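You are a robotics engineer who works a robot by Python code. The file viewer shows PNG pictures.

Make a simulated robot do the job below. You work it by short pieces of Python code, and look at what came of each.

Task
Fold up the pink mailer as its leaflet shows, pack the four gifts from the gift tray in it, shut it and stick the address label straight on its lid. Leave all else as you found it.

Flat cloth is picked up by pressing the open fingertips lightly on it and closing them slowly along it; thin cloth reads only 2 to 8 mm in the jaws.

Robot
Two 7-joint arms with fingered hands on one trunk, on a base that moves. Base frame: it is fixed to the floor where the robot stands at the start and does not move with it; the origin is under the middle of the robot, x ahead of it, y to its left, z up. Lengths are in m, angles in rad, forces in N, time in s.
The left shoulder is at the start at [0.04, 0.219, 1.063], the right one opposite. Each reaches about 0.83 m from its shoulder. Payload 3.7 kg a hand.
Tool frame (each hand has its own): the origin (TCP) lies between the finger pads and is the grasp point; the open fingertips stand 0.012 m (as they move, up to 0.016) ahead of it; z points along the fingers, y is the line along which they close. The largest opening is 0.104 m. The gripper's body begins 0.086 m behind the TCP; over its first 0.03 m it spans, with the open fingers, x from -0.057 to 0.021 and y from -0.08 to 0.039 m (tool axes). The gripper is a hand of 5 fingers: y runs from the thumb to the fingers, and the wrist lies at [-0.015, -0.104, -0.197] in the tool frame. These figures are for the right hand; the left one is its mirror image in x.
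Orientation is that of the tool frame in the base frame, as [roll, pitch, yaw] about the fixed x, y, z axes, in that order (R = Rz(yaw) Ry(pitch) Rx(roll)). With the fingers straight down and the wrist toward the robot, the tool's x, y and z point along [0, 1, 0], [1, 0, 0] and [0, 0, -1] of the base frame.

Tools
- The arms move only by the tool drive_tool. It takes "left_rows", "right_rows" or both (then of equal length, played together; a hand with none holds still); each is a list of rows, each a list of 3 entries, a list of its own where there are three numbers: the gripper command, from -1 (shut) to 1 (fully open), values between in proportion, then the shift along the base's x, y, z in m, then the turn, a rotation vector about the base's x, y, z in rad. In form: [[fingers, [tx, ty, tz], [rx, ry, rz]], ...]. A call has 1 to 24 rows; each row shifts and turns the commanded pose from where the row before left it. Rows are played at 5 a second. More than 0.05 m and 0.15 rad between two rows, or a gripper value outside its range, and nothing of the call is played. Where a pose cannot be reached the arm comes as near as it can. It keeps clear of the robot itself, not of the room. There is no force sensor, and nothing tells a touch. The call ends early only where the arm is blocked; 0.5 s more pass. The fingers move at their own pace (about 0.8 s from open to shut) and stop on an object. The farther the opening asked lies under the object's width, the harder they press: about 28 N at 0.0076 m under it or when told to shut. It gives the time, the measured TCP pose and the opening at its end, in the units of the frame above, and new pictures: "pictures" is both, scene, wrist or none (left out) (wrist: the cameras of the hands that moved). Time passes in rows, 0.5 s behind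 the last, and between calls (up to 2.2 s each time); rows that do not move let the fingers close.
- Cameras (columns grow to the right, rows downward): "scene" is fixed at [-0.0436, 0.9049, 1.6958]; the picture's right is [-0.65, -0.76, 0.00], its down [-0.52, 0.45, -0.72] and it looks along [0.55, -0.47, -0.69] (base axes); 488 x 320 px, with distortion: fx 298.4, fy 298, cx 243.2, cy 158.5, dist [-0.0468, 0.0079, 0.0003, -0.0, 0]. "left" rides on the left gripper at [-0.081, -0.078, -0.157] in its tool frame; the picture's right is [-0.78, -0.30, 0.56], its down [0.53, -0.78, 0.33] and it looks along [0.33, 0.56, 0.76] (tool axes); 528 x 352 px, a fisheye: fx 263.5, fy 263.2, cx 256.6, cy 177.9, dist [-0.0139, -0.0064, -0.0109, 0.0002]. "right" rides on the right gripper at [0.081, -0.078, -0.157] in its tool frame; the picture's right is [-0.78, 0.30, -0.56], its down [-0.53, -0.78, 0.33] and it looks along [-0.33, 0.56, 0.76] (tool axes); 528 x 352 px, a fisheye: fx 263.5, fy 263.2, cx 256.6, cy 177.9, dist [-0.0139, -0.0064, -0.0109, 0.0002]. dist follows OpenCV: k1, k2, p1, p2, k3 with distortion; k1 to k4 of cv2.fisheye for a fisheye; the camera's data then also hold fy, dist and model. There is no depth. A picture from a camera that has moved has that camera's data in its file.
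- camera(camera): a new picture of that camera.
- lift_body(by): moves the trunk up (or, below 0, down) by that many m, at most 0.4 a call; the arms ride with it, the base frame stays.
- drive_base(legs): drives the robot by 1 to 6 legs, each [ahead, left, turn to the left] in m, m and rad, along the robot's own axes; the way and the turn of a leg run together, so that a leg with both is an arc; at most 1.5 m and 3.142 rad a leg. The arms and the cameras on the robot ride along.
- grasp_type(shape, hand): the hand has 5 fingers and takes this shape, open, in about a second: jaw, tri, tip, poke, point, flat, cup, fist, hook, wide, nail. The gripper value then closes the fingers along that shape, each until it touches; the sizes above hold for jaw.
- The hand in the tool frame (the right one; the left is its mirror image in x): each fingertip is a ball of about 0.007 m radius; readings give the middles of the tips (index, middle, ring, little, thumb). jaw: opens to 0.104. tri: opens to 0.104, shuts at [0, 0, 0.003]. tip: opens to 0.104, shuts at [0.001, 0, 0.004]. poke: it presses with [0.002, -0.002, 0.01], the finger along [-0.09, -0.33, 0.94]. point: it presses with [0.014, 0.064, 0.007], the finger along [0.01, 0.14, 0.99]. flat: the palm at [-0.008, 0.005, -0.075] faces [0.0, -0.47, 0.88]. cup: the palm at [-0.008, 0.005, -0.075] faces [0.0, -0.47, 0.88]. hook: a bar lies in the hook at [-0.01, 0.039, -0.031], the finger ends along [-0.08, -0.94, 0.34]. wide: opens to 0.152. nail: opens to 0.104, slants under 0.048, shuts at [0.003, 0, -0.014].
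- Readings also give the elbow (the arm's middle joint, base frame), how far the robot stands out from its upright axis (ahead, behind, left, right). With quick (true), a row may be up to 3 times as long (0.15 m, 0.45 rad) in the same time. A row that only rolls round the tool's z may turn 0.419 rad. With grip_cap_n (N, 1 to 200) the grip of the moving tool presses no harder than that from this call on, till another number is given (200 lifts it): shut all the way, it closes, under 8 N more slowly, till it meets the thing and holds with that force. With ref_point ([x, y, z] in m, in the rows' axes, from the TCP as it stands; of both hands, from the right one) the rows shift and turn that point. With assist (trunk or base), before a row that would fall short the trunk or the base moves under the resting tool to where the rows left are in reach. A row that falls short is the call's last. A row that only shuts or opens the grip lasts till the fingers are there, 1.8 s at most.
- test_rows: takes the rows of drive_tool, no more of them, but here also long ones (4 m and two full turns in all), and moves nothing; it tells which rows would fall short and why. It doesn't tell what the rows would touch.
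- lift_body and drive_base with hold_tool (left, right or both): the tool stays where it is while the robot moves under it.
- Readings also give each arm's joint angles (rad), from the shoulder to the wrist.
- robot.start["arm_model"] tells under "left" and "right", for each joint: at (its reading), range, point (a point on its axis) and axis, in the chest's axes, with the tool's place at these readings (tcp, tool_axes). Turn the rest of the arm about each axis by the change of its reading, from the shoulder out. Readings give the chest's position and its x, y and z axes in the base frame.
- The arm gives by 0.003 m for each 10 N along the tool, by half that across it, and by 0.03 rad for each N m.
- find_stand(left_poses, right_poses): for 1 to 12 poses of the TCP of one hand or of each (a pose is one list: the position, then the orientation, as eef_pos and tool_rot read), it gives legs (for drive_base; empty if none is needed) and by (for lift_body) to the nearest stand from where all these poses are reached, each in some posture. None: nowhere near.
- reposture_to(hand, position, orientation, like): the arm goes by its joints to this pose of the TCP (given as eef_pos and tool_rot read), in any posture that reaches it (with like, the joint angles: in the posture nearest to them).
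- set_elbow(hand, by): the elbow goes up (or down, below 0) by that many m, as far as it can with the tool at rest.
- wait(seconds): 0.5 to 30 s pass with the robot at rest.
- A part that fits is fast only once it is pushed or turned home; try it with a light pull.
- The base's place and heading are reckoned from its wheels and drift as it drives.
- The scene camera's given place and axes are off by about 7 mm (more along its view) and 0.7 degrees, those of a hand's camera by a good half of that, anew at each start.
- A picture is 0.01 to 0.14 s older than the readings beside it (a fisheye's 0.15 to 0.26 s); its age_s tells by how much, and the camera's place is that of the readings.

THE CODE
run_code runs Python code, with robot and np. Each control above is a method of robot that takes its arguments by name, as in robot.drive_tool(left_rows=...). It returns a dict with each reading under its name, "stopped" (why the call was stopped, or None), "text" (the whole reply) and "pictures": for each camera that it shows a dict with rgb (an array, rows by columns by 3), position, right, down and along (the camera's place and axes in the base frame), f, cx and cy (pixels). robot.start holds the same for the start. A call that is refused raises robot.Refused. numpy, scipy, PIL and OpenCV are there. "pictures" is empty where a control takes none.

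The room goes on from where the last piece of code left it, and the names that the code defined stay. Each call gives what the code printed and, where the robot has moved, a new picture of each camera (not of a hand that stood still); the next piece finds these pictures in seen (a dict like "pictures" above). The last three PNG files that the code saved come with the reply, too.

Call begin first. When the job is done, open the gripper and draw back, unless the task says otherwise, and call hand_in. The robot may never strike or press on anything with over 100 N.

Request:
begin()

```text
The code runs in /workdir/runs/start0.
time: 0.0
left_eef_pos: [0.4322, 0.433, 1.0694]
left_tool_rot: [-3.14, -0.001, 1.571]
left_opening: 0.1037
left_shape: jaw
left_fingertips: [[-0.0058, 0.0583, 0.0037], [0.0107, 0.0588, 0.0048], [0.0277, 0.0602, -0.0005], [0.0432, 0.0574, -0.018], [0.0001, -0.0581, 0.0015]]
left_joint angles: [1.157, 1.159, -0.239, 1.758, 1.257, -1.925, 0.284]
left_elbow: [0.1687, 0.5075, 1.0302]
right_eef_pos: [0.4824, -0.3949, 1.024]
right_tool_rot: [3.141, 0.0, 1.573]
right_opening: 0.1035
right_shape: jaw
right_fingertips: [[0.006, 0.0586, 0.0028], [-0.0105, 0.0588, 0.004], [-0.0281, 0.0592, -0.0008], [-0.0425, 0.0571, -0.02], [-0.0002, -0.0596, 0.0016]]
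right_joint angles: [1.375, 1.23, -0.775, 1.766, 1.321, -1.604, 0.426]
right_elbow: [0.1602, -0.5139, 1.0524]
trunk travel left (down, up): [-0.3, 0.171]
robot x, y, heading: [-0.0004, -0.0001, 0.001]
stands out: [0.558, 0.399, 0.579, 0.585]
chest position: [0.0002, -0.0007, 1.063]
chest axes: [[1.0, 0.0, -0.001], [0.0, 1.0, -0.0001], [0.001, 0.0001, 1.0]]
at 0 s; pictures: scene, right, left
```

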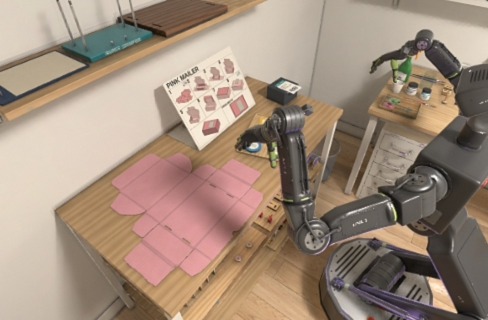

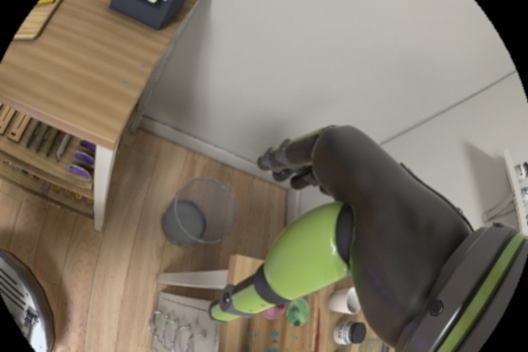

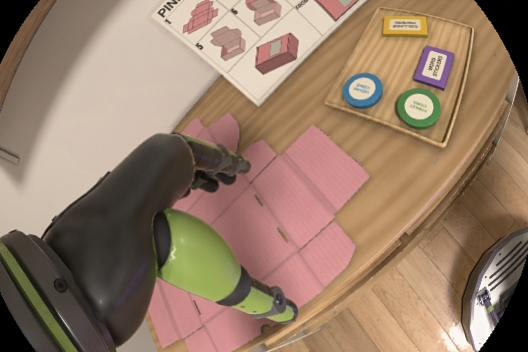

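```python
import numpy as np, cv2, json
from PIL import Image
print({k:(v if k not in('pictures',) else None) for k,v in robot.start.items() if k!='text'})
P=robot.start['pictures']
for k,v in P.items():
    print(k,{a:b for a,b in v.items() if a!='rgb'})
def save(img,name,s=2,crop=None):
    if crop: img=img[crop[1]:crop[3],crop[0]:crop[2]]
    Image.fromarray(cv2.resize(np.ascontiguousarray(img),None,fx=s,fy=s,interpolation=cv2.INTER_CUBIC)).save(name)
save(P['scene']['rgb'],'a.png',3)
save(P['left']['rgb'],'b.png',3)
```

```text
{'stopped': None, 'time': 0.0, 'left_eef_pos': [0.4322, 0.433, 1.0694], 'left_tool_rot': [-3.14, -0.001, 1.571], 'left_opening': 0.1037, 'left_shape': 'jaw', 'left_fingertips': [[-0.0058, 0.0583, 0.0037], [0.0107, 0.0588, 0.0048], [0.0277, 0.0602, -0.0005], [0.0432, 0.0574, -0.018], [0.0001, -0.0581, 0.0015]], 'left_joint angles': [1.157, 1.159, -0.239, 1.758, 1.257, -1.925, 0.284], 'left_elbow': [0.1687, 0.5075, 1.0302], 'right_eef_pos': [0.4824, -0.3949, 1.024], 'right_tool_rot': [3.141, 0.0, 1.573], 'right_opening': 0.1035, 'right_shape': 'jaw', 'right_fingertips': [[0.006, 0.0586, 0.0028], [-0.0105, 0.0588, 0.004], [-0.0281, 0.0592, -0.0008], [-0.0425, 0.0571, -0.02], [-0.0002, -0.0596, 0.0016]], 'right_joint angles': [1.375, 1.23, -0.775, 1.766, 1.321, -1.604, 0.426], 'right_elbow': [0.1602, -0.5139, 1.0524], 'trunk travel left (down, up)': [-0.3, 0.171], 'robot x, y, heading': [-0.0004, -0.0001, 0.001], 'stands out': [0.558, 0.399, 0.579, 0.585], 'chest position': [0.0002, -0.0007, 1.063], 'chest axes': [[1.0, 0.0, -0.001], [0.0, 1.0, -0.0001], [0.001, 0.0001, 1.0]], 'pictures': None, 'arm_model': {'left': {'at': [1.15715, 1.15855, -0.23841, 1.75824, 1.25664, -1.9251, 0.28519], 'range': [[-1.15192, 2.96706], [-0.40143, 2.56563], [-2.56563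, 2.56563], [0.03491, 2.51327], [-2.86234, 2.86234], [-2.00713, 2.00713], [-3.00197, 3.00197]], 'point': [[0.039, 0.1505, 0.0006], [0.039, 0.219, 0.0006], [0.0739, 0.3062, -0.0146], [0.1672, 0.5078, -0.0342], [0.2243, 0.5007, 0.0424], [0.3257, 0.4482, 0.2055], [0.3588, 0.4482, 0.1616]], 'axis': [[0.0, -1.0, -0.0001], [0.401, -0.0001, 0.9161], [-0.367, -0.9163, 0.1606], [0.7209, -0.3892, -0.5734], [-0.5092, 0.2638, -0.8192], [-0.2243, -0.9596, -0.1696], [-0.6026, -0.0002, 0.798]], 'slides': [False, False, False, False, False, False, False], 'tcp': [0.4303, 0.4332, 0.0083], 'tool_axes': [[-0.0002, 1.0, 0.0001], [1.0, 0.0002, 0.001], [0.001, 0.0001, -1.0]]}, 'right': {'at': [1.37514, 1.23046, -0.77458, 1.76645, 1.32087, -1.60413, 0.42551], 'range': [[-1.15192, 2.96706], [-0.40143, 2.56563], [-2.56563, 2.56563], [0.03491, 2.51327], [-2.86234, 2.86234], [-2.00713, 2.00713], [-3.00197, 3.00197]], 'point': [[0.039, -0.1507, 0.0006], [0.039, -0.2192, 0.0006], [0.0702, -0.3089, -0.0056], [0.1586, -0.5136, -0.0084], [0.2342, -0.4925, 0.0464], [0.3749, -0.4105, 0.1609], [0.4081, -0.4105, 0.117]], 'axis': [[0.0, -1.0, -0.0001], [-0.1936, 0.0001, -0.9811], [0.3275, -0.9426, -0.0647], [-0.5256, -0.2386, 0.8166], [0.7065, 0.4123, 0.5752], [0.3292, -0.911, 0.2485], [0.6025, 0.0, -0.7981]], 'slides': [False, False, False, False, False, False, False], 'tcp': [0.4795, -0.3954, -0.0362], 'tool_axes': [[0.0003, 1.0, 0.0002], [1.0, -0.0003, 0.0009], [0.0009, 0.0002, -1.0]]}}}
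scene {'position': array([-0.0436,  0.9049,  1.6958]), 'right': array([-0.6529, -0.7575,  0.    ]), 'down': array([-0.5234,  0.4512, -0.7228]), 'along': array([ 0.5475, -0.4719, -0.691 ]), 'f': 298.4, 'cx': 243.2, 'cy': 158.5, 'fy': 298.0, 'dist': array([-0.0468,  0.0079,  0.0003, -0.    ,  0.    ]), 'model': 'radial', 'age_s': 0.024}
right {'position': array([ 0.4025, -0.3137,  1.1807]), 'right': array([ 0.2966, -0.7756,  0.5573]), 'down': array([-0.7776, -0.5348, -0.3306]), 'along': array([ 0.5544, -0.3352, -0.7617]), 'f': 263.5, 'cx': 256.6, 'cy': 177.9, 'fy': 263.2, 'dist': array([-0.0139, -0.0064, -0.0109,  0.0002]), 'model': 'fisheye', 'age_s': 0.188}
left {'position': array([0.3545, 0.3516, 1.2261]), 'right': array([-0.2951, -0.7771, -0.5559]), 'down': array([-0.7777,  0.5334, -0.3327]), 'along': array([ 0.555 ,  0.3341, -0.7618]), 'f': 263.5, 'cx': 256.6, 'cy': 177.9, 'fy': 263.2, 'dist': array([-0.0139, -0.0064, -0.0109,  0.0002]), 'model': 'fisheye', 'age_s': 0.22}
at 0 s; pictures: a.png, b.png
```

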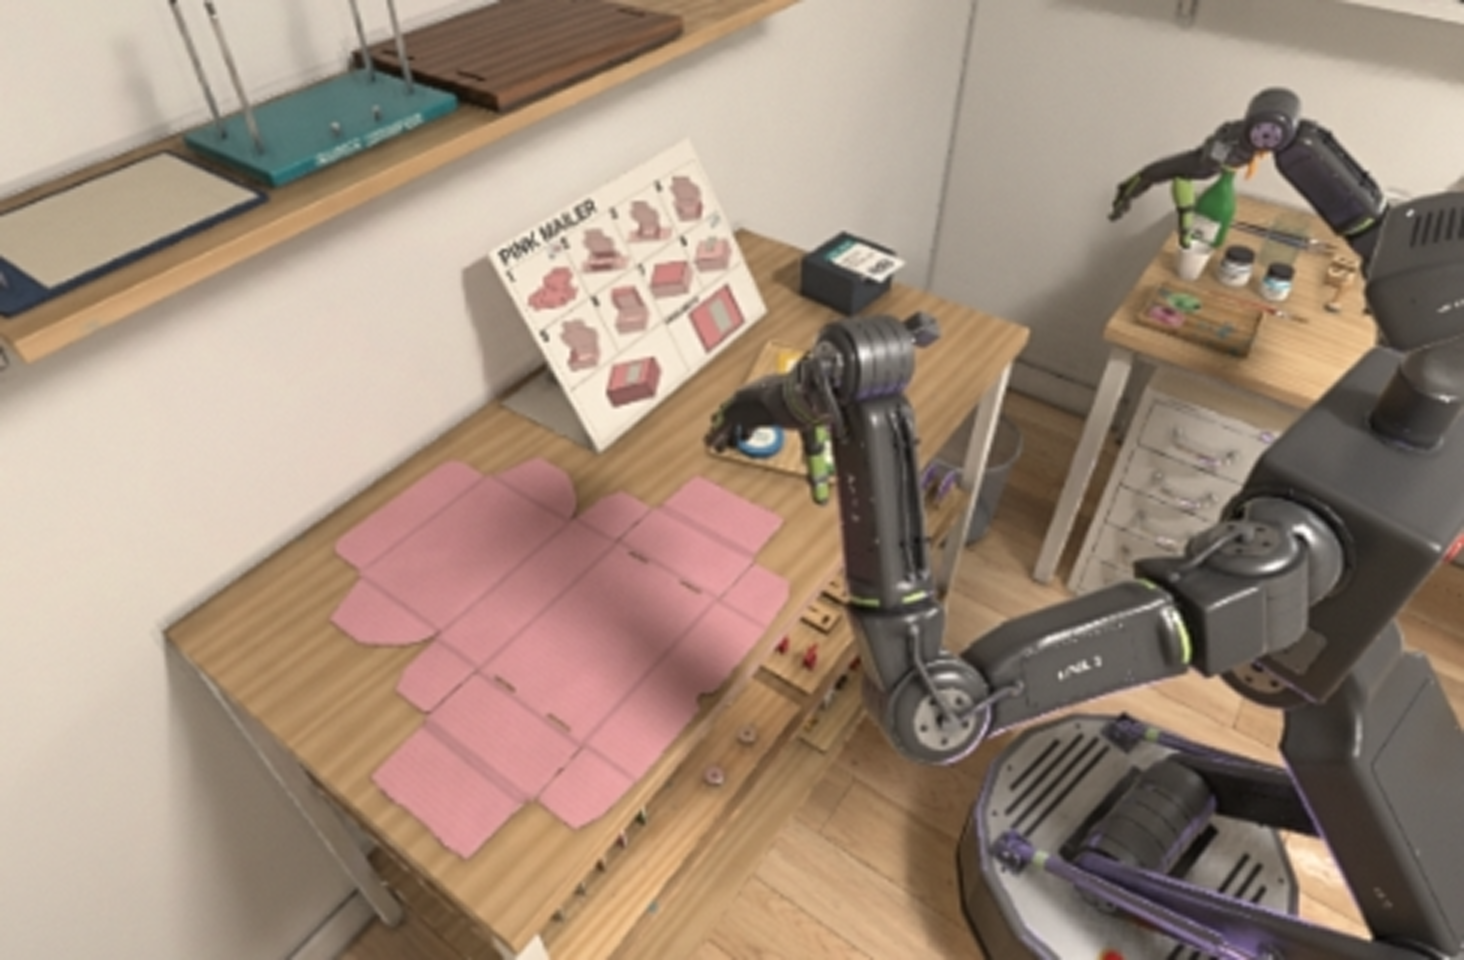

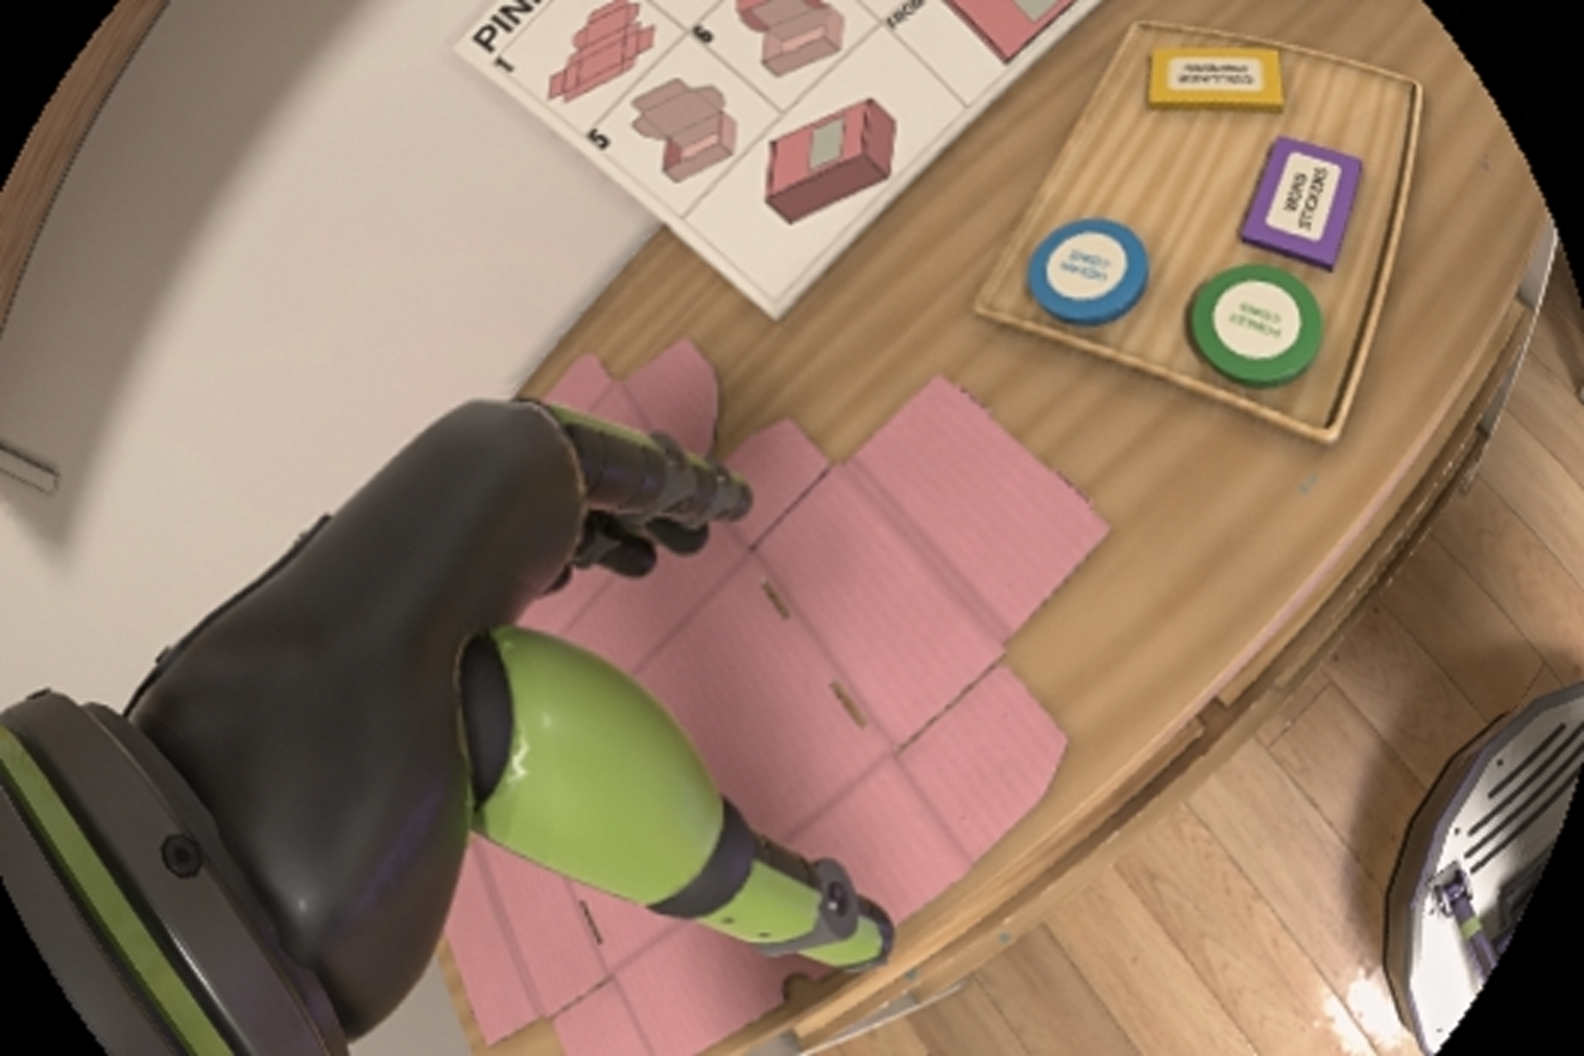

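```python
from scipy.spatial.transform import Rotation as Rot
def camR(c): return np.array([c['right'],c['down'],c['along']])
def proj(c,pts):
    pts=np.asarray(pts,float); sh=pts.shape[:-1]
    q=(pts.reshape(-1,3)-c['position'])@camR(c).T
    d=c['dist']
    if c['model']=='fisheye':
        r=np.hypot(q[:,0],q[:,1]); th=np.arctan2(r,q[:,2])
        thd=th*(1+d[0]*th**2+d[1]*th**4+d[2]*th**6+d[3]*th**8)
        s=thd/np.maximum(r,1e-9); x=q[:,0]*s; y=q[:,1]*s
        bad=th>1.35
    else:
        z=np.maximum(q[:,2],1e-6); a=q[:,0]/z; b=q[:,1]/z; r2=a*a+b*b
        k=1+d[0]*r2+d[1]*r2**2+d[4]*r2**3
        x=a*k+2*d[2]*a*b+d[3]*(r2+2*a*a); y=b*k+d[2]*(r2+2*b*b)+2*d[3]*a*b
        bad=q[:,2]<=0
    uv=np.stack([c['f']*x+c['cx'],c['fy']*y+c['cy']],-1); uv[bad]=-1e4
    return uv.reshape(sh+(2,))
def ray(c,u,v):
    x=(u-c['cx'])/c['f']; y=(v-c['cy'])/c['fy']; d=c['dist']
    if c['model']=='fisheye':
        thd=np.hypot(x,y); th=thd
        for i in range(30): th=thd/(1+d[0]*th**2+d[1]*th**4+d[2]*th**6+d[3]*th**8)
        q=np.array([x/max(thd,1e-9)*np.sin(th),y/max(thd,1e-9)*np.sin(th),np.cos(th)])
    else:
        p=cv2.undistortPoints(np.array([[[x,y]]],float),np.eye(3),np.array(d,float))[0,0]
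        q=np.array([p[0],p[1],1.]); q/=np.linalg.norm(q)
    w=q@camR(c); return w/np.linalg.norm(w)
def onz(c,u,v,z):
    r=ray(c,u,v); return c['position']+r*(z-c['position'][2])/r[2]
def tri(obs):
    A=np.zeros((3,3)); b=np.zeros(3)
    for c,u,v in obs:
        r=ray(c,u,v); M=np.eye(3)-np.outer(r,r); A+=M; b+=M@c['position']
    p=np.linalg.solve(A,b)
    return p,[float(np.linalg.norm(np.cross(p-c['position'],ray(c,u,v)))) for c,u,v in obs]
def up(u,v,s,crop=(0,0)): return ((u+.5)/s-.5+crop[0],(v+.5)/s-.5+crop[1])
np.set_printoptions(precision=4,suppress=True,linewidth=150)
S,L=P['scene'],P['left']
for a,b in [((698,477),(943,375)),((783,521),(1110,527)),((789,585),(1067,740)),((638,555),(776,600)),((690,587),(849,704)),((599,450),(778,318)),((558,722),(592,922)),((465,857),(490,1043))]:
    print(tri([(S,*up(*a,3)),(L,*up(*b,3))]))
def ortho(c,z,x0,x1,y0,y1,res=0.001,grid=0.05,name=None):
    # picture: up = +x, left = +y
    xs=np.arange(x1,x0,-res); ys=np.arange(y1,y0,-res)
    X,Y=np.meshgrid(xs,ys,indexing='ij')
    uv=proj(c,np.stack([X,Y,np.full_like(X,z)],-1)).astype(np.float32)
    im=cv2.remap(np.ascontiguousarray(c['rgb']),uv[...,0],uv[...,1],cv2.INTER_CUBIC)
    if grid:
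        ov=im.copy()
        for x in np.arange(np.ceil(x0/grid)*grid,x1,grid):
            r=int(round((x1-x)/res)); cv2.line(ov,(0,r),(im.shape[1],r),(0,255,255),1)
        for y in np.arange(np.ceil(y0/grid)*grid,y1,grid):
            r=int(round((y1-y)/res)); cv2.line(ov,(r,0),(r,im.shape[0]),(0,255,255),1)
        im=cv2.addWeighted(ov,.3,im,.7,0)
        for x in np.arange(np.ceil(x0/grid)*grid,x1,grid):
            r=int(round((x1-x)/res)); cv2.putText(im,'%.2f'%x,(2,r-2),0,.4,(0,0,255),1)
        for y in np.arange(np.ceil(y0/grid)*grid,y1,grid):
            r=int(round((y1-y)/res)); cv2.putText(im,'%.2f'%y,(r+2,12),0,.4,(0,0,255),1)
    if name: Image.fromarray(im).save(name)
    return im
```

```text
(array([0.6406, 0.3727, 0.8671]), [0.0001292037425246559, 0.000129203742524561])
(array([0.5067, 0.3418, 0.8668]), [0.0006092012861940343, 0.0006092012861940761])
(array([0.4267, 0.408 , 0.8662]), [0.0002109699918026071, 0.00021096999180275918])
(array([0.575 , 0.519 , 0.8722]), [0.0021093307943681762, 0.002109330794368292])
(array([0.4975, 0.5009, 0.8699]), [0.0009653278134397796, 0.0009653278134398741])
(array([0.7661, 0.4451, 0.87  ]), [0.002337471871045846, 0.002337471871045482])
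(array([0.4465, 0.7184, 0.8688]), [0.0015435693258551504, 0.001543569325855132])
(array([0.3834, 0.8631, 0.8662]), [0.0016597464669250734, 0.0016597464669249867])
at 0 s; pictures: none, as the robot has not moved
```

```python
ortho(S,0.867,0.2,1.0,-0.25,1.05,res=0.001,name='a.png')
ortho(L,0.867,0.2,1.0,-0.25,1.05,res=0.001,name='b.png')
```

```text
at 0 s; pictures: a.png, b.png
```

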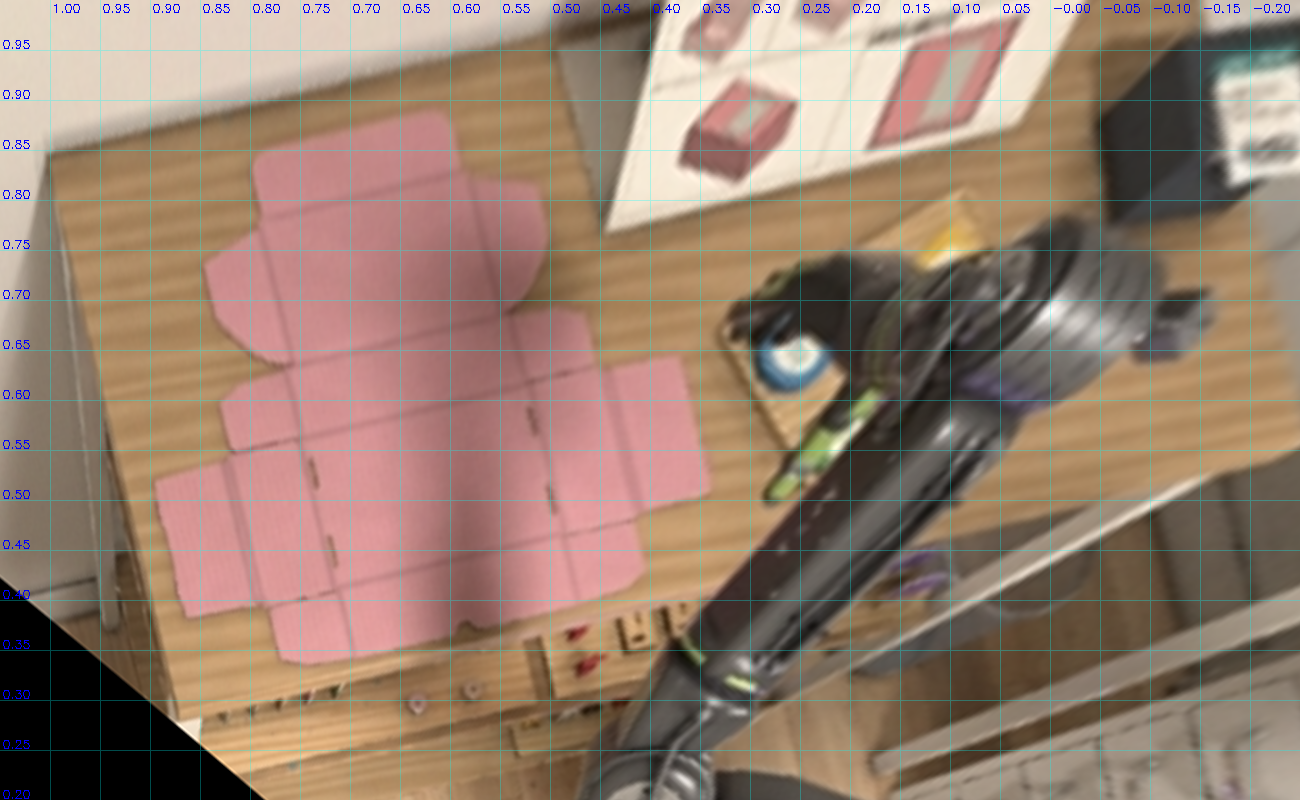

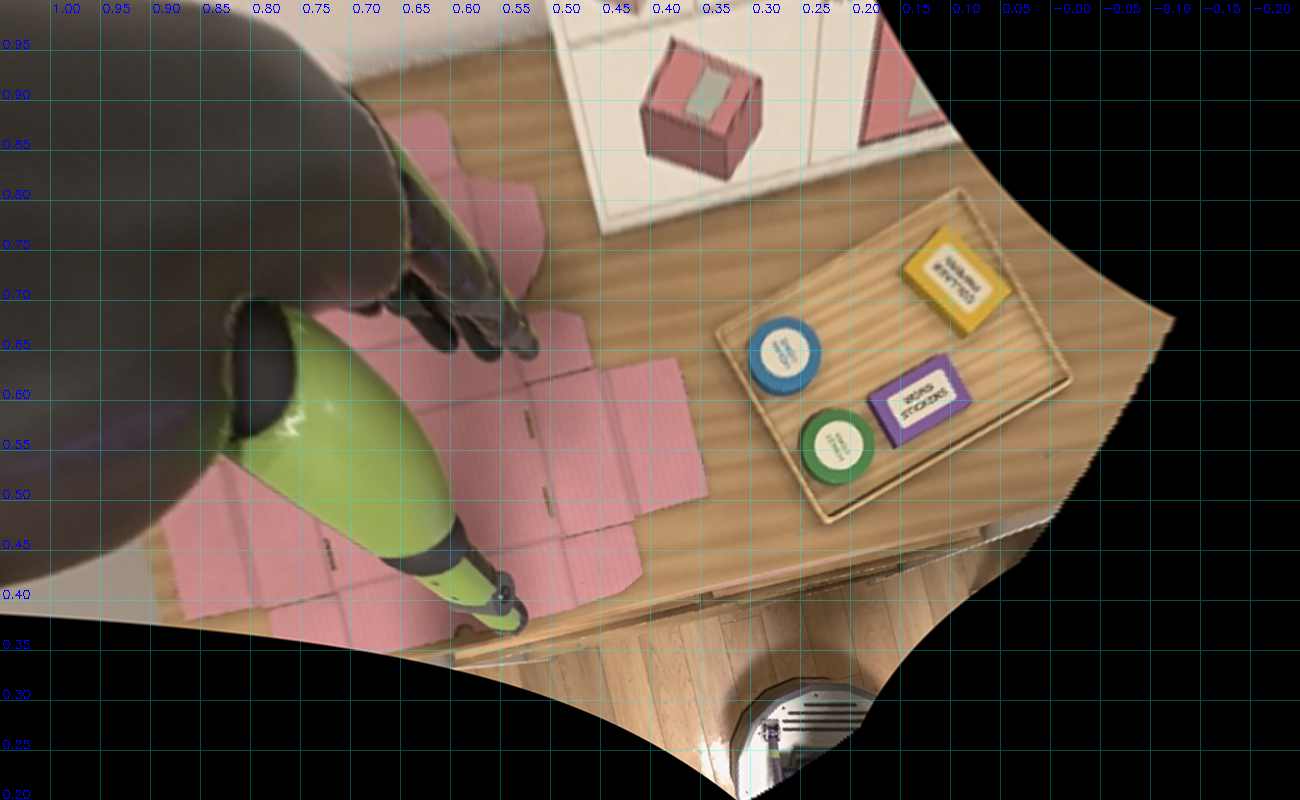

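```python
def rpy2R(r): return Rot.from_euler('xyz',r).as_matrix()
def R2rpy(R): return Rot.from_matrix(R).as_euler('xyz')
def rv(v): return Rot.from_rotvec(v).as_matrix()
def Rz(a): return rv([0,0,a])
def Ry(a): return rv([0,a,0])
def Rx(a): return rv([a,0,0])
def unit(v): v=np.asarray(v,float); return v/np.linalg.norm(v)
class St: pass
st=St(); st.last=robot.start; st.grip={'left':1.,'right':1.}; st.cmd={}
def meas(h,r=None):
    r=r or st.last
    return np.array(r[h+'_eef_pos']),rpy2R(r[h+'_tool_rot'])
def sync(h=None):
    for k in ([h] if h else ['left','right']): st.cmd[k]=meas(k)
sync()
CAM={}
for h in ['left','right']:
    p,R=meas(h); c=P[h]
    CAM[h]=(R.T@(c['position']-p), R.T@camR(c).T)
    print(h,CAM[h])
def seg(p0,R0,p1,R1,v=0.04,w=0.13,n=None):
    d=np.asarray(p1)-p0; r=Rot.from_matrix(R1@R0.T).as_rotvec()
    n=n or max(1,int(np.ceil(max(np.linalg.norm(d)/v,np.linalg.norm(r)/w)-1e-9)))
    return [(p0+d*(i+1)/n, rv(r*(i+1)/n)@R0) for i in range(n)]
def torows(h,poses,g=None):
    p,R=st.cmd[h]; rows=[]
    for i,q in enumerate(poses):
        gg=q[2] if len(q)>2 else (st.grip[h] if g is None else g)
        rows.append([float(gg),[float(x) for x in q[0]-p],[float(x) for x in Rot.from_matrix(q[1]@R.T).as_rotvec()]])
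        p,R=q[0],q[1]
    return rows
def play(left=None,right=None,pictures='none',quiet=False,**kw):
    D={k:list(v) for k,v in (('left',left),('right',right)) if v}
    n=max(len(v) for v in D.values())
    for k in D: D[k]=D[k]+[D[k][-1]]*(n-len(D[k]))
    for i in range(0,n,24):
        a={k+'_rows':torows(k,v[i:i+24]) for k,v in D.items()}
        r=robot.drive_tool(pictures=pictures if i+24>=n else 'none',**a,**kw); st.last=r
        for k,v in D.items():
            q=v[min(i+24,n)-1]; st.cmd[k]=(np.array(q[0]),q[1]); st.grip[k]=a[k+'_rows'][-1][0]
        if r['stopped']:
            print('STOPPED',r['stopped'],'|',r['text'][:400]); 
            for k in D: sync(k)
            break
    if not quiet:
        for k in D:
            p,R=meas(k); print(k,'at',p,'err',(p-st.cmd[k][0])*1000,'rot err %.3f'%np.linalg.norm(Rot.from_matrix(R@st.cmd[k][1].T).as_rotvec()),'open',r[k+'_opening'])
    return r
def test(h,p,R):
    r=robot.test_rows(**{h+'_rows':torows(h,[(np.array(p),R)])}); return r['text']
def campose(h,cpos,target,upv=(0,0,1),pix=None,roll=0):
    z=unit(np.array(target)-cpos); x=unit(np.cross(z,upv)); y=np.cross(z,x)
    Rc=np.array([x,y,z]).T@Rz(roll)
    if pix is not None:
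        a=np.array([(pix[0]-256.6)/263.5,(pix[1]-177.9)/263.2]); 
        Rc=Rc@rv([a[1],-a[0],0])
    R=Rc@CAM[h][1].T
    return np.array(cpos)-R@CAM[h][0],R
for a,b in [((487,252),(455,47)),((583,340),(688,130)),((552,287),(603,50))]:
    print(tri([(S,*up(*a,3)),(L,*up(*b,3))]))
print(onz(S,*up(766,310,3),0.87))
p,R=campose('left',np.array([0.58,0.2,1.18]),[0.87,0.26,0.99],pix=(350,150),roll=0.6)
print(p,R,test('left',p,R))
```

```text
left (array([-0.0812, -0.078 , -0.1567]), array([[-0.7776,  0.5332,  0.3332],
       [-0.2944, -0.7771,  0.5563],
       [ 0.5556,  0.3345,  0.7612]]))
right (array([ 0.0814, -0.0796, -0.1567]), array([[-0.7763, -0.5331, -0.3364],
       [ 0.2952, -0.779 ,  0.5532],
       [-0.5571,  0.3301,  0.762 ]]))
(array([0.9119, 0.4839, 1.1297]), [0.0005394519819167449, 0.0005394519819166159])
(array([0.8393, 0.4064, 0.9928]), [0.005424048633713864, 0.005424048633713971])
(array([0.8897, 0.4139, 1.0579]), [0.002898263391185672, 0.0028982633911858267])
[0.876  0.0346 0.87  ]
[0.7014 0.3107 1.0789] [[-0.205   0.8702  0.4481]
 [ 0.9785  0.1718  0.1138]
 [ 0.022   0.4617 -0.8868]] every row is in reach
left fingertips at the last pose, as now bent (base frame): [[0.754, 0.315, 1.104], [0.751, 0.332, 1.104], [0.747, 0.349, 1.108], [0.733, 0.361, 1.124], [0.65, 0.301, 1.051]]
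at 0 s; pictures: scene
```

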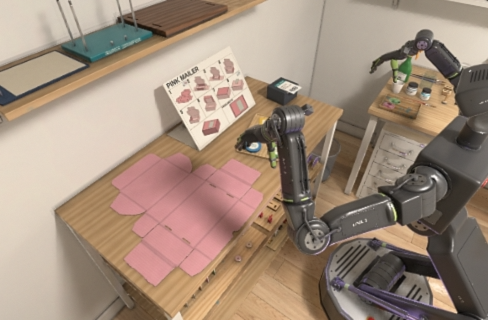

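```python
def go(h,p,R=None,g=None,v=0.04,w=0.13,n=None,**kw):
    p0,R0=st.cmd[h]; R=R0 if R is None else R
    s=seg(p0,R0,np.array(p,float),R,v,w,n)
    if g is not None: s=[(a,b,g) for a,b in s]
    return play(**{h:s},**kw)
def cam(n):
    r=robot.camera(camera=n); return r['pictures'][n]
go('left',p,R)
c=cam('left')
def plane_img(c,o,ex,ey,w,h,res,name=None):
    U,V=np.meshgrid(np.arange(0,w,res),np.arange(0,h,res))
    uv=proj(c,np.asarray(o)+U[...,None]*ex+V[...,None]*ey).astype(np.float32)
    im=cv2.remap(np.ascontiguousarray(c['rgb']),uv[...,0],uv[...,1],cv2.INTER_CUBIC)
    if name: Image.fromarray(im).save(name)
    return im
TL=np.array([0.912,0.484,1.13]); BL=np.array([0.766,0.445,0.87]); BR=np.array([0.876,0.035,0.87])
lex=unit(BR-BL); ley=unit(BL-TL)
plane_img(c,TL-0.01*lex-0.01*ley,lex,ley,0.45,0.32,0.0003,'a.png');
```

```text
left at [0.7014 0.3102 1.0811] err [ 0.0098 -0.5029  2.2311] rot err 0.003 open 0.1037
at 3 s; pictures: scene, left, a.png
```

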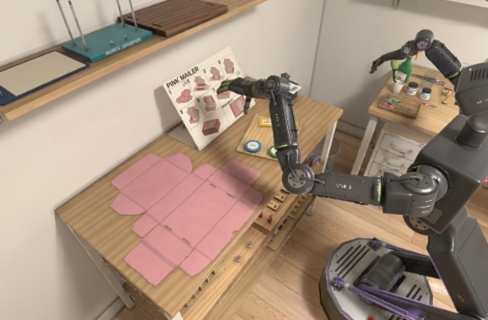

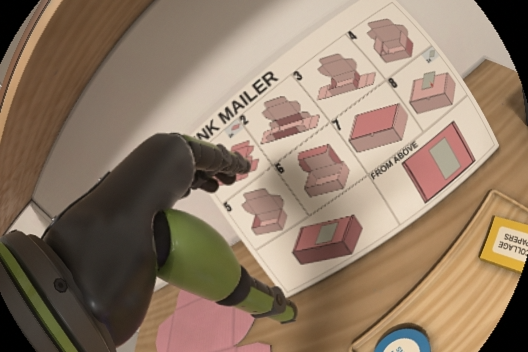

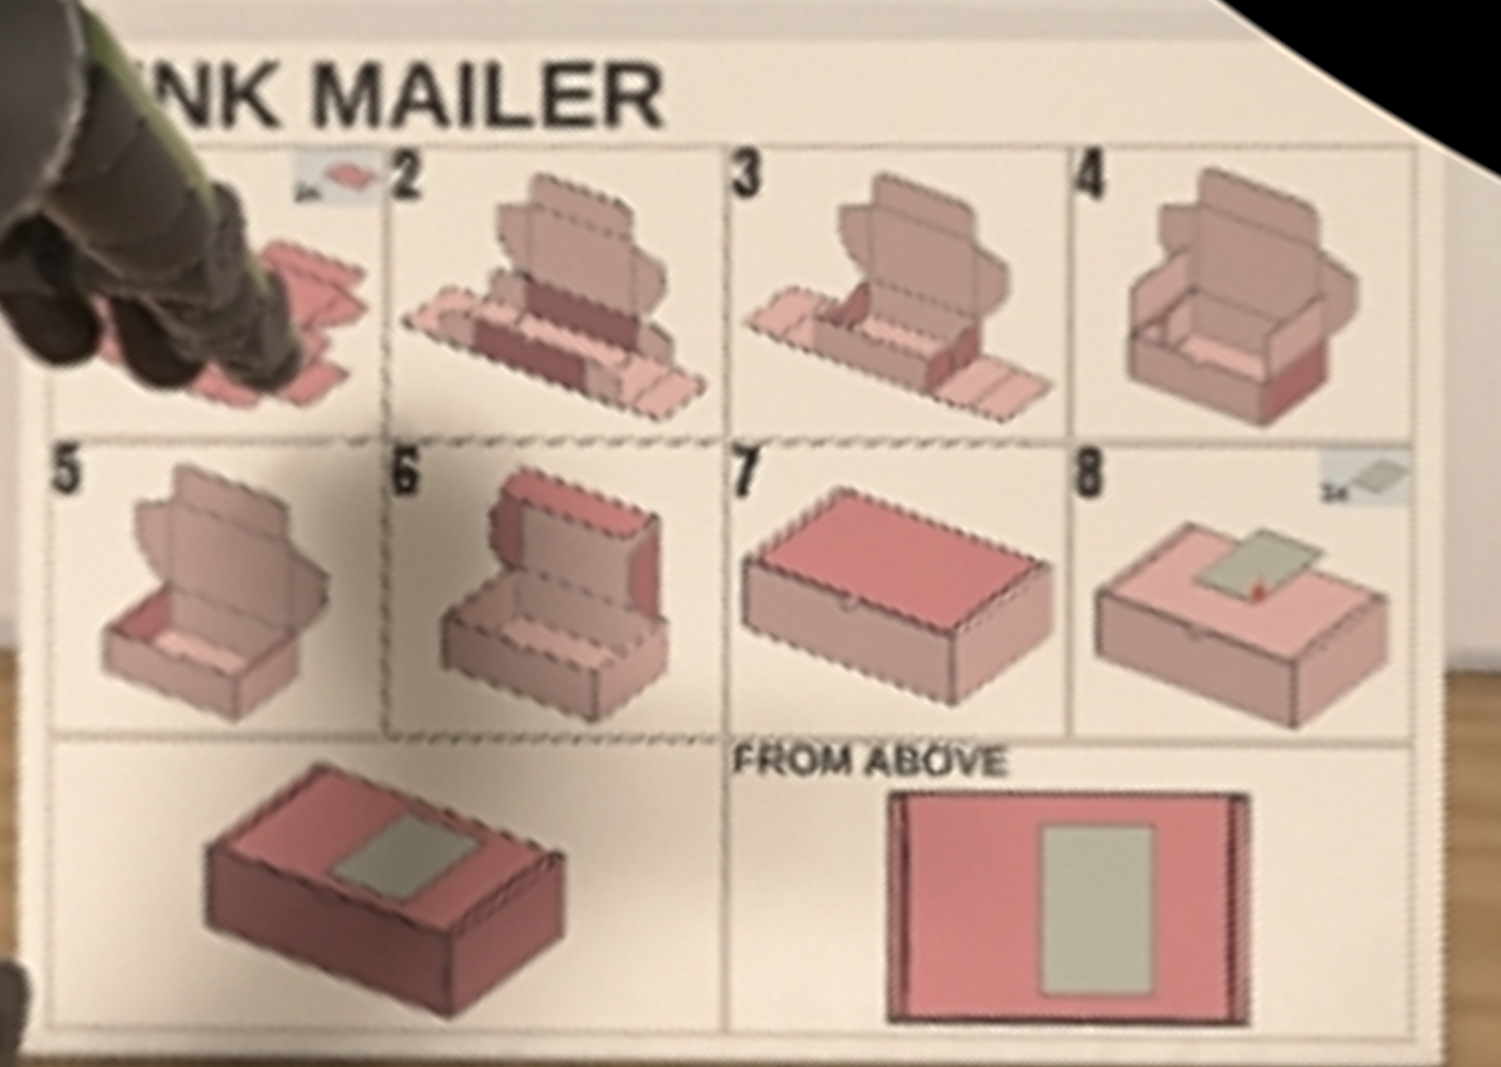

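```python
ln=np.cross(lex,ley); ln=ln if ln[0]<0 else -ln; print(ln)
def leafshot(u,v,d,name,pix=(330,130),roll=0.6,w=0.24,hh=0.22):
    t=TL+u*lex+v*ley
    p,R=campose('left',t+ln*d,t,pix=pix,roll=roll)
    tips=p+np.array(st.last['left_fingertips'])@R.T
    print(p,'tips clear of leaflet',(tips-TL)@ln,'z',tips[:,2]); 
    return p,R
for u,v in [(0.31,0.12),(0.11,0.12),(0.31,0.24)]:
    p,R=leafshot(u,v,0.22,None); print(test('left',p,R)[:200])
```

```text
[-0.835  -0.224   0.5025]
[0.8606 0.2322 1.0253] tips clear of leaflet [0.0097 0.0084 0.0118 0.0275 0.0795] z [1.0458 1.0449 1.0503 1.0651 1.0003]
left hand would fall short: row 1 (row 1: the arm is stretched; short by 0.048 m and 0.017 rad; no clear posture reaches the last pose from here; it does with the base 0.1 m ahead and 0.0 to the left;
[0.8088 0.4253 1.0253] tips clear of leaflet [0.0097 0.0084 0.0118 0.0275 0.0795] z [1.0458 1.0449 1.0503 1.0651 1.0003]
left hand would fall short: row 1 (row 1: the arm is stretched; short by 0.02 m and 0.017 rad; no clear posture reaches the last pose from here; it does with the base 0.1 m ahead and 0.0 to the left; 
[0.8024 0.2166 0.9216] tips clear of leaflet [0.0097 0.0084 0.0118 0.0275 0.0795] z [0.942  0.9412 0.9465 0.9613 0.8965]
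every row is in reach
left fingertips at the last pose, as now bent (base frame): [[0.855, 0.225, 0.943], [0.852, 0.242, 0.943], [0.847, 0.258, 0.947], [0.833, 0.27, 0.963], [0.75, 0.203, 0.896]]
at 3 s; pictures: scene
```

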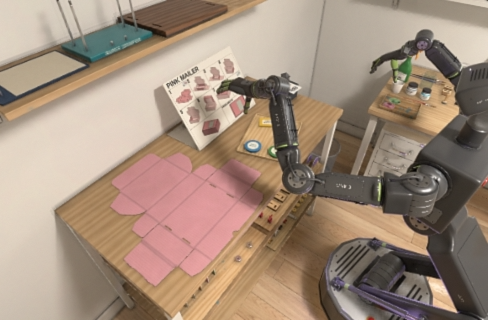

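```python
p,R=leafshot(0.12,0.12,0.28,None); go('left',p,R); c=cam('left'); c1=c
plane_img(c,TL-0.01*lex-0.01*ley,lex,ley,0.28,0.26,0.0002,'a.png');
p,R=leafshot(0.31,0.18,0.28,None); go('left',p,R); c=cam('left'); c2=c
plane_img(c,TL+0.18*lex+0.01*ley,lex,ley,0.26,0.3,0.00022,'b.png');
```

```text
[0.7613 0.4022 1.0555] tips clear of leaflet [0.0697 0.0684 0.0718 0.0875 0.1395] z [1.0759 1.0751 1.0804 1.0952 1.0304]
left at [0.7588 0.4032 1.0553] err [-2.4842  0.9768 -0.1926] rot err 0.005 open 0.1037
[0.7814 0.2109 1.0036] tips clear of leaflet [0.0697 0.0684 0.0718 0.0875 0.1395] z [1.0241 1.0232 1.0286 1.0433 0.9785]
left at [0.7808 0.2082 1.0055] err [-0.5893 -2.732   1.8817] rot err 0.005 open 0.1037
at 6 s; pictures: scene, left, a.png, b.png
```

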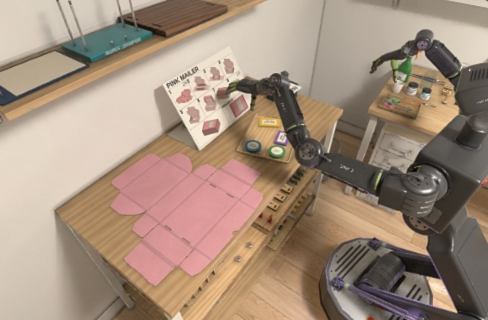

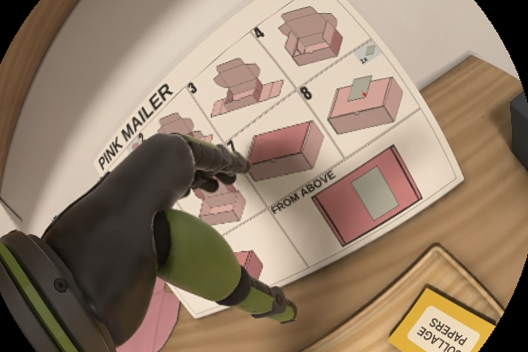

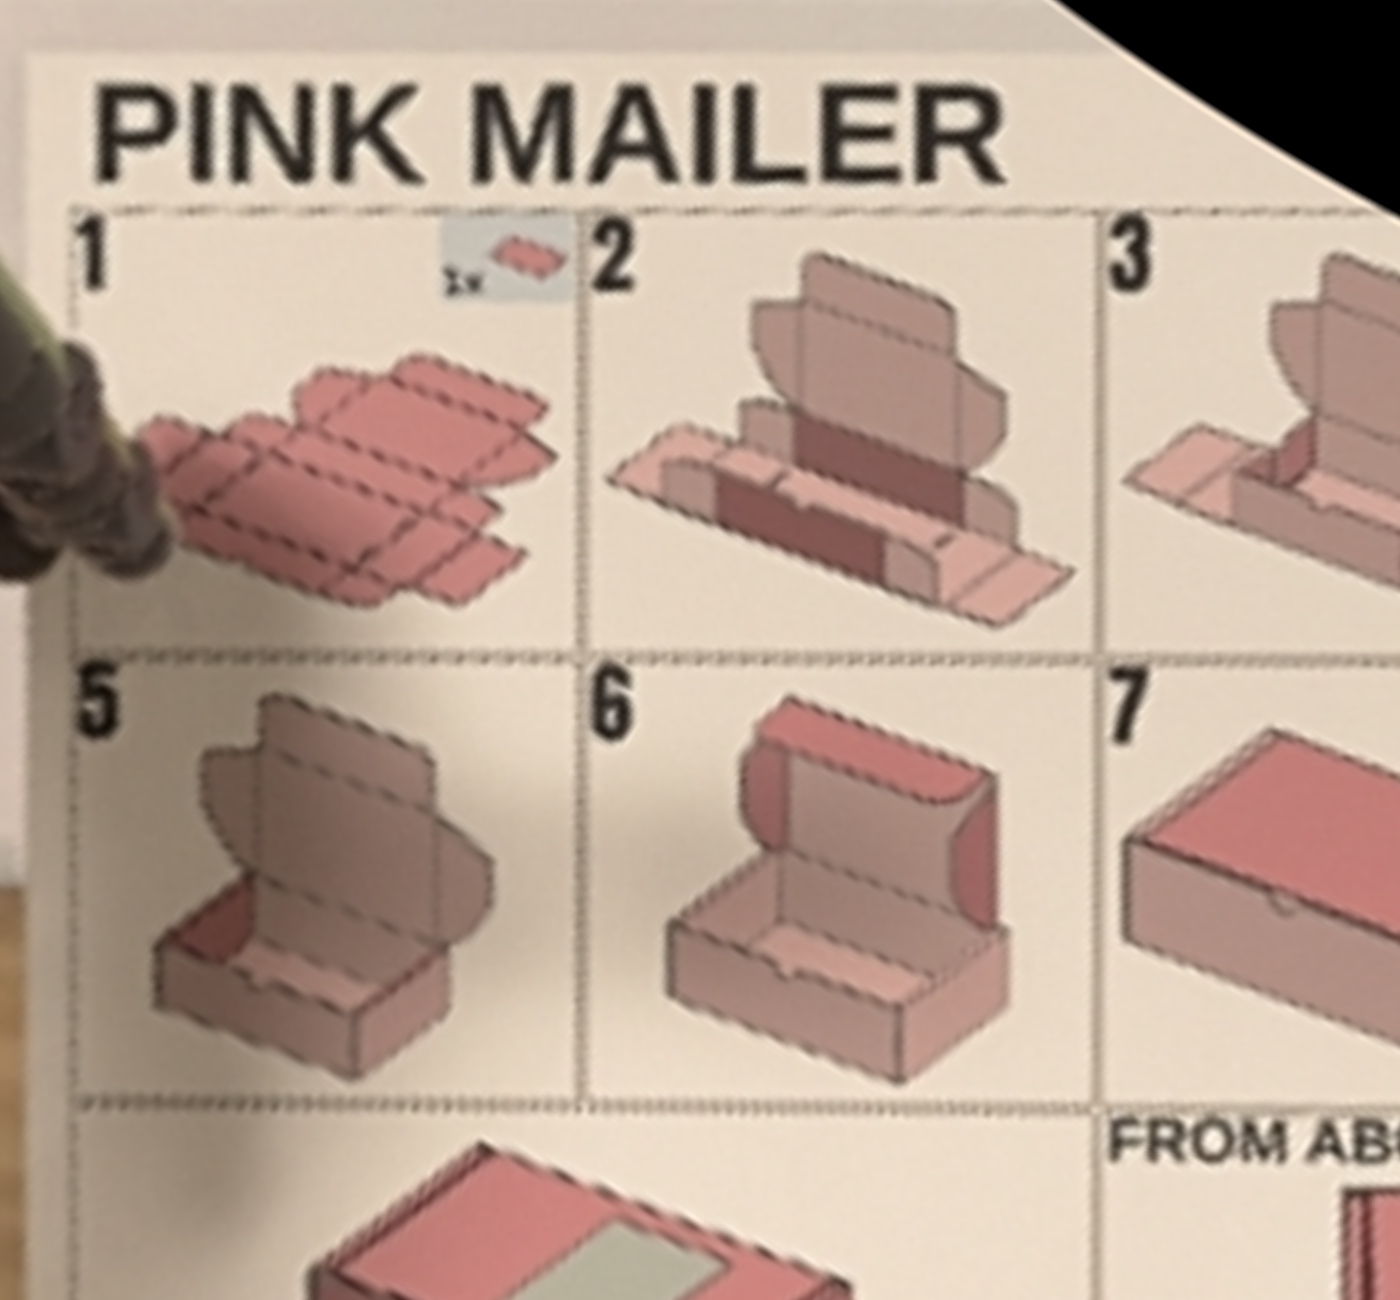

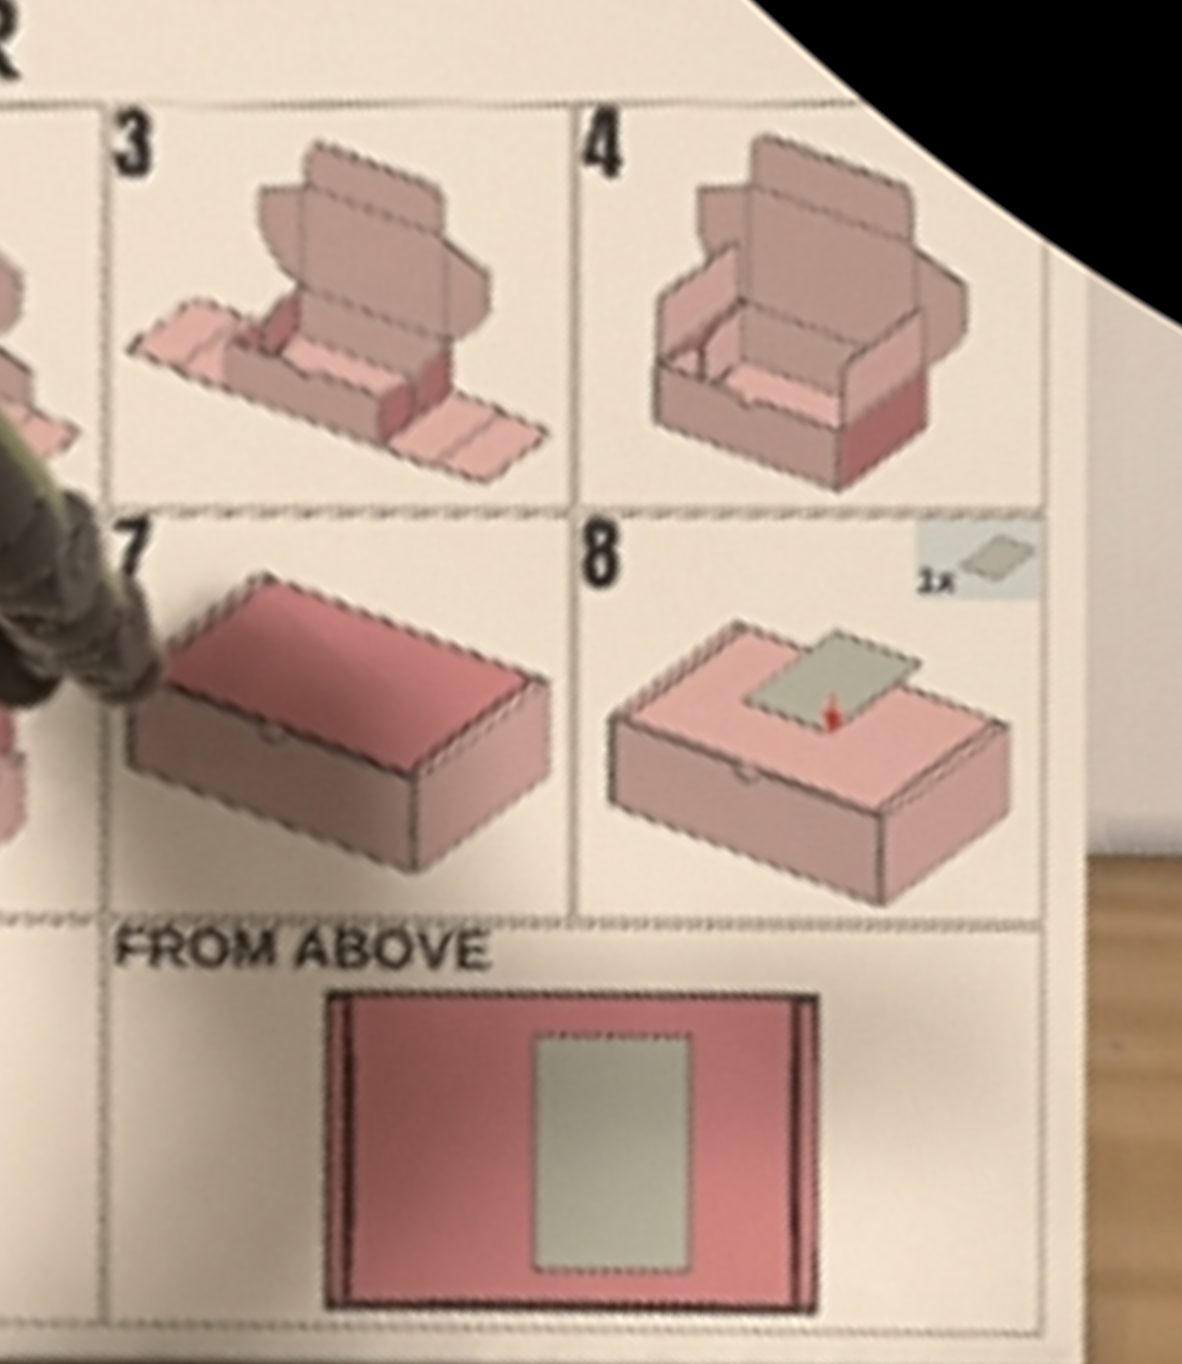

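```python
go('left',[0.62,0.15,1.08])
p,R=campose('left',np.array([0.55,-0.0,1.2]),[0.8,-0.1,0.92],pix=(340,140),roll=0.6)
print(p,test('left',p,R)[:300])
```

```text
left at [0.6191 0.1466 1.0809] err [-0.9 -3.4  0.9] rot err 0.003 open 0.1037
[0.6798 0.0363 1.062 ] every row is in reach
left fingertips at the last pose, as now bent (base frame): [[0.729, 0.009, 1.071], [0.737, 0.024, 1.07], [0.743, 0.04, 1.075], [0.743, 0.056, 1.093], [0.625, 0.058, 1.049]]
at 8 s; pictures: scene, left
```

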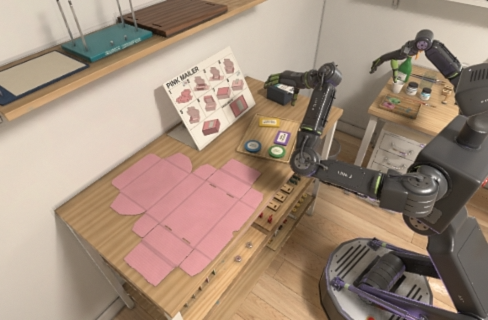

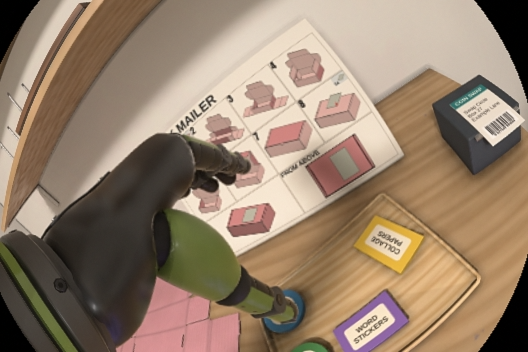

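```python
cL0=seen['left']
go('left',p,R); c=cam('left'); cL1=c
save(c['rgb'],'a.png',4,(230,20,480,250))
save(cL0['rgb'],'b.png',6,(410,50,528,200))
```

```text
left at [0.6785 0.0346 1.0642] err [-1.3022 -1.7281  2.2212] rot err 0.007 open 0.1037
at 9 s; pictures: scene, left, a.png, b.png
```

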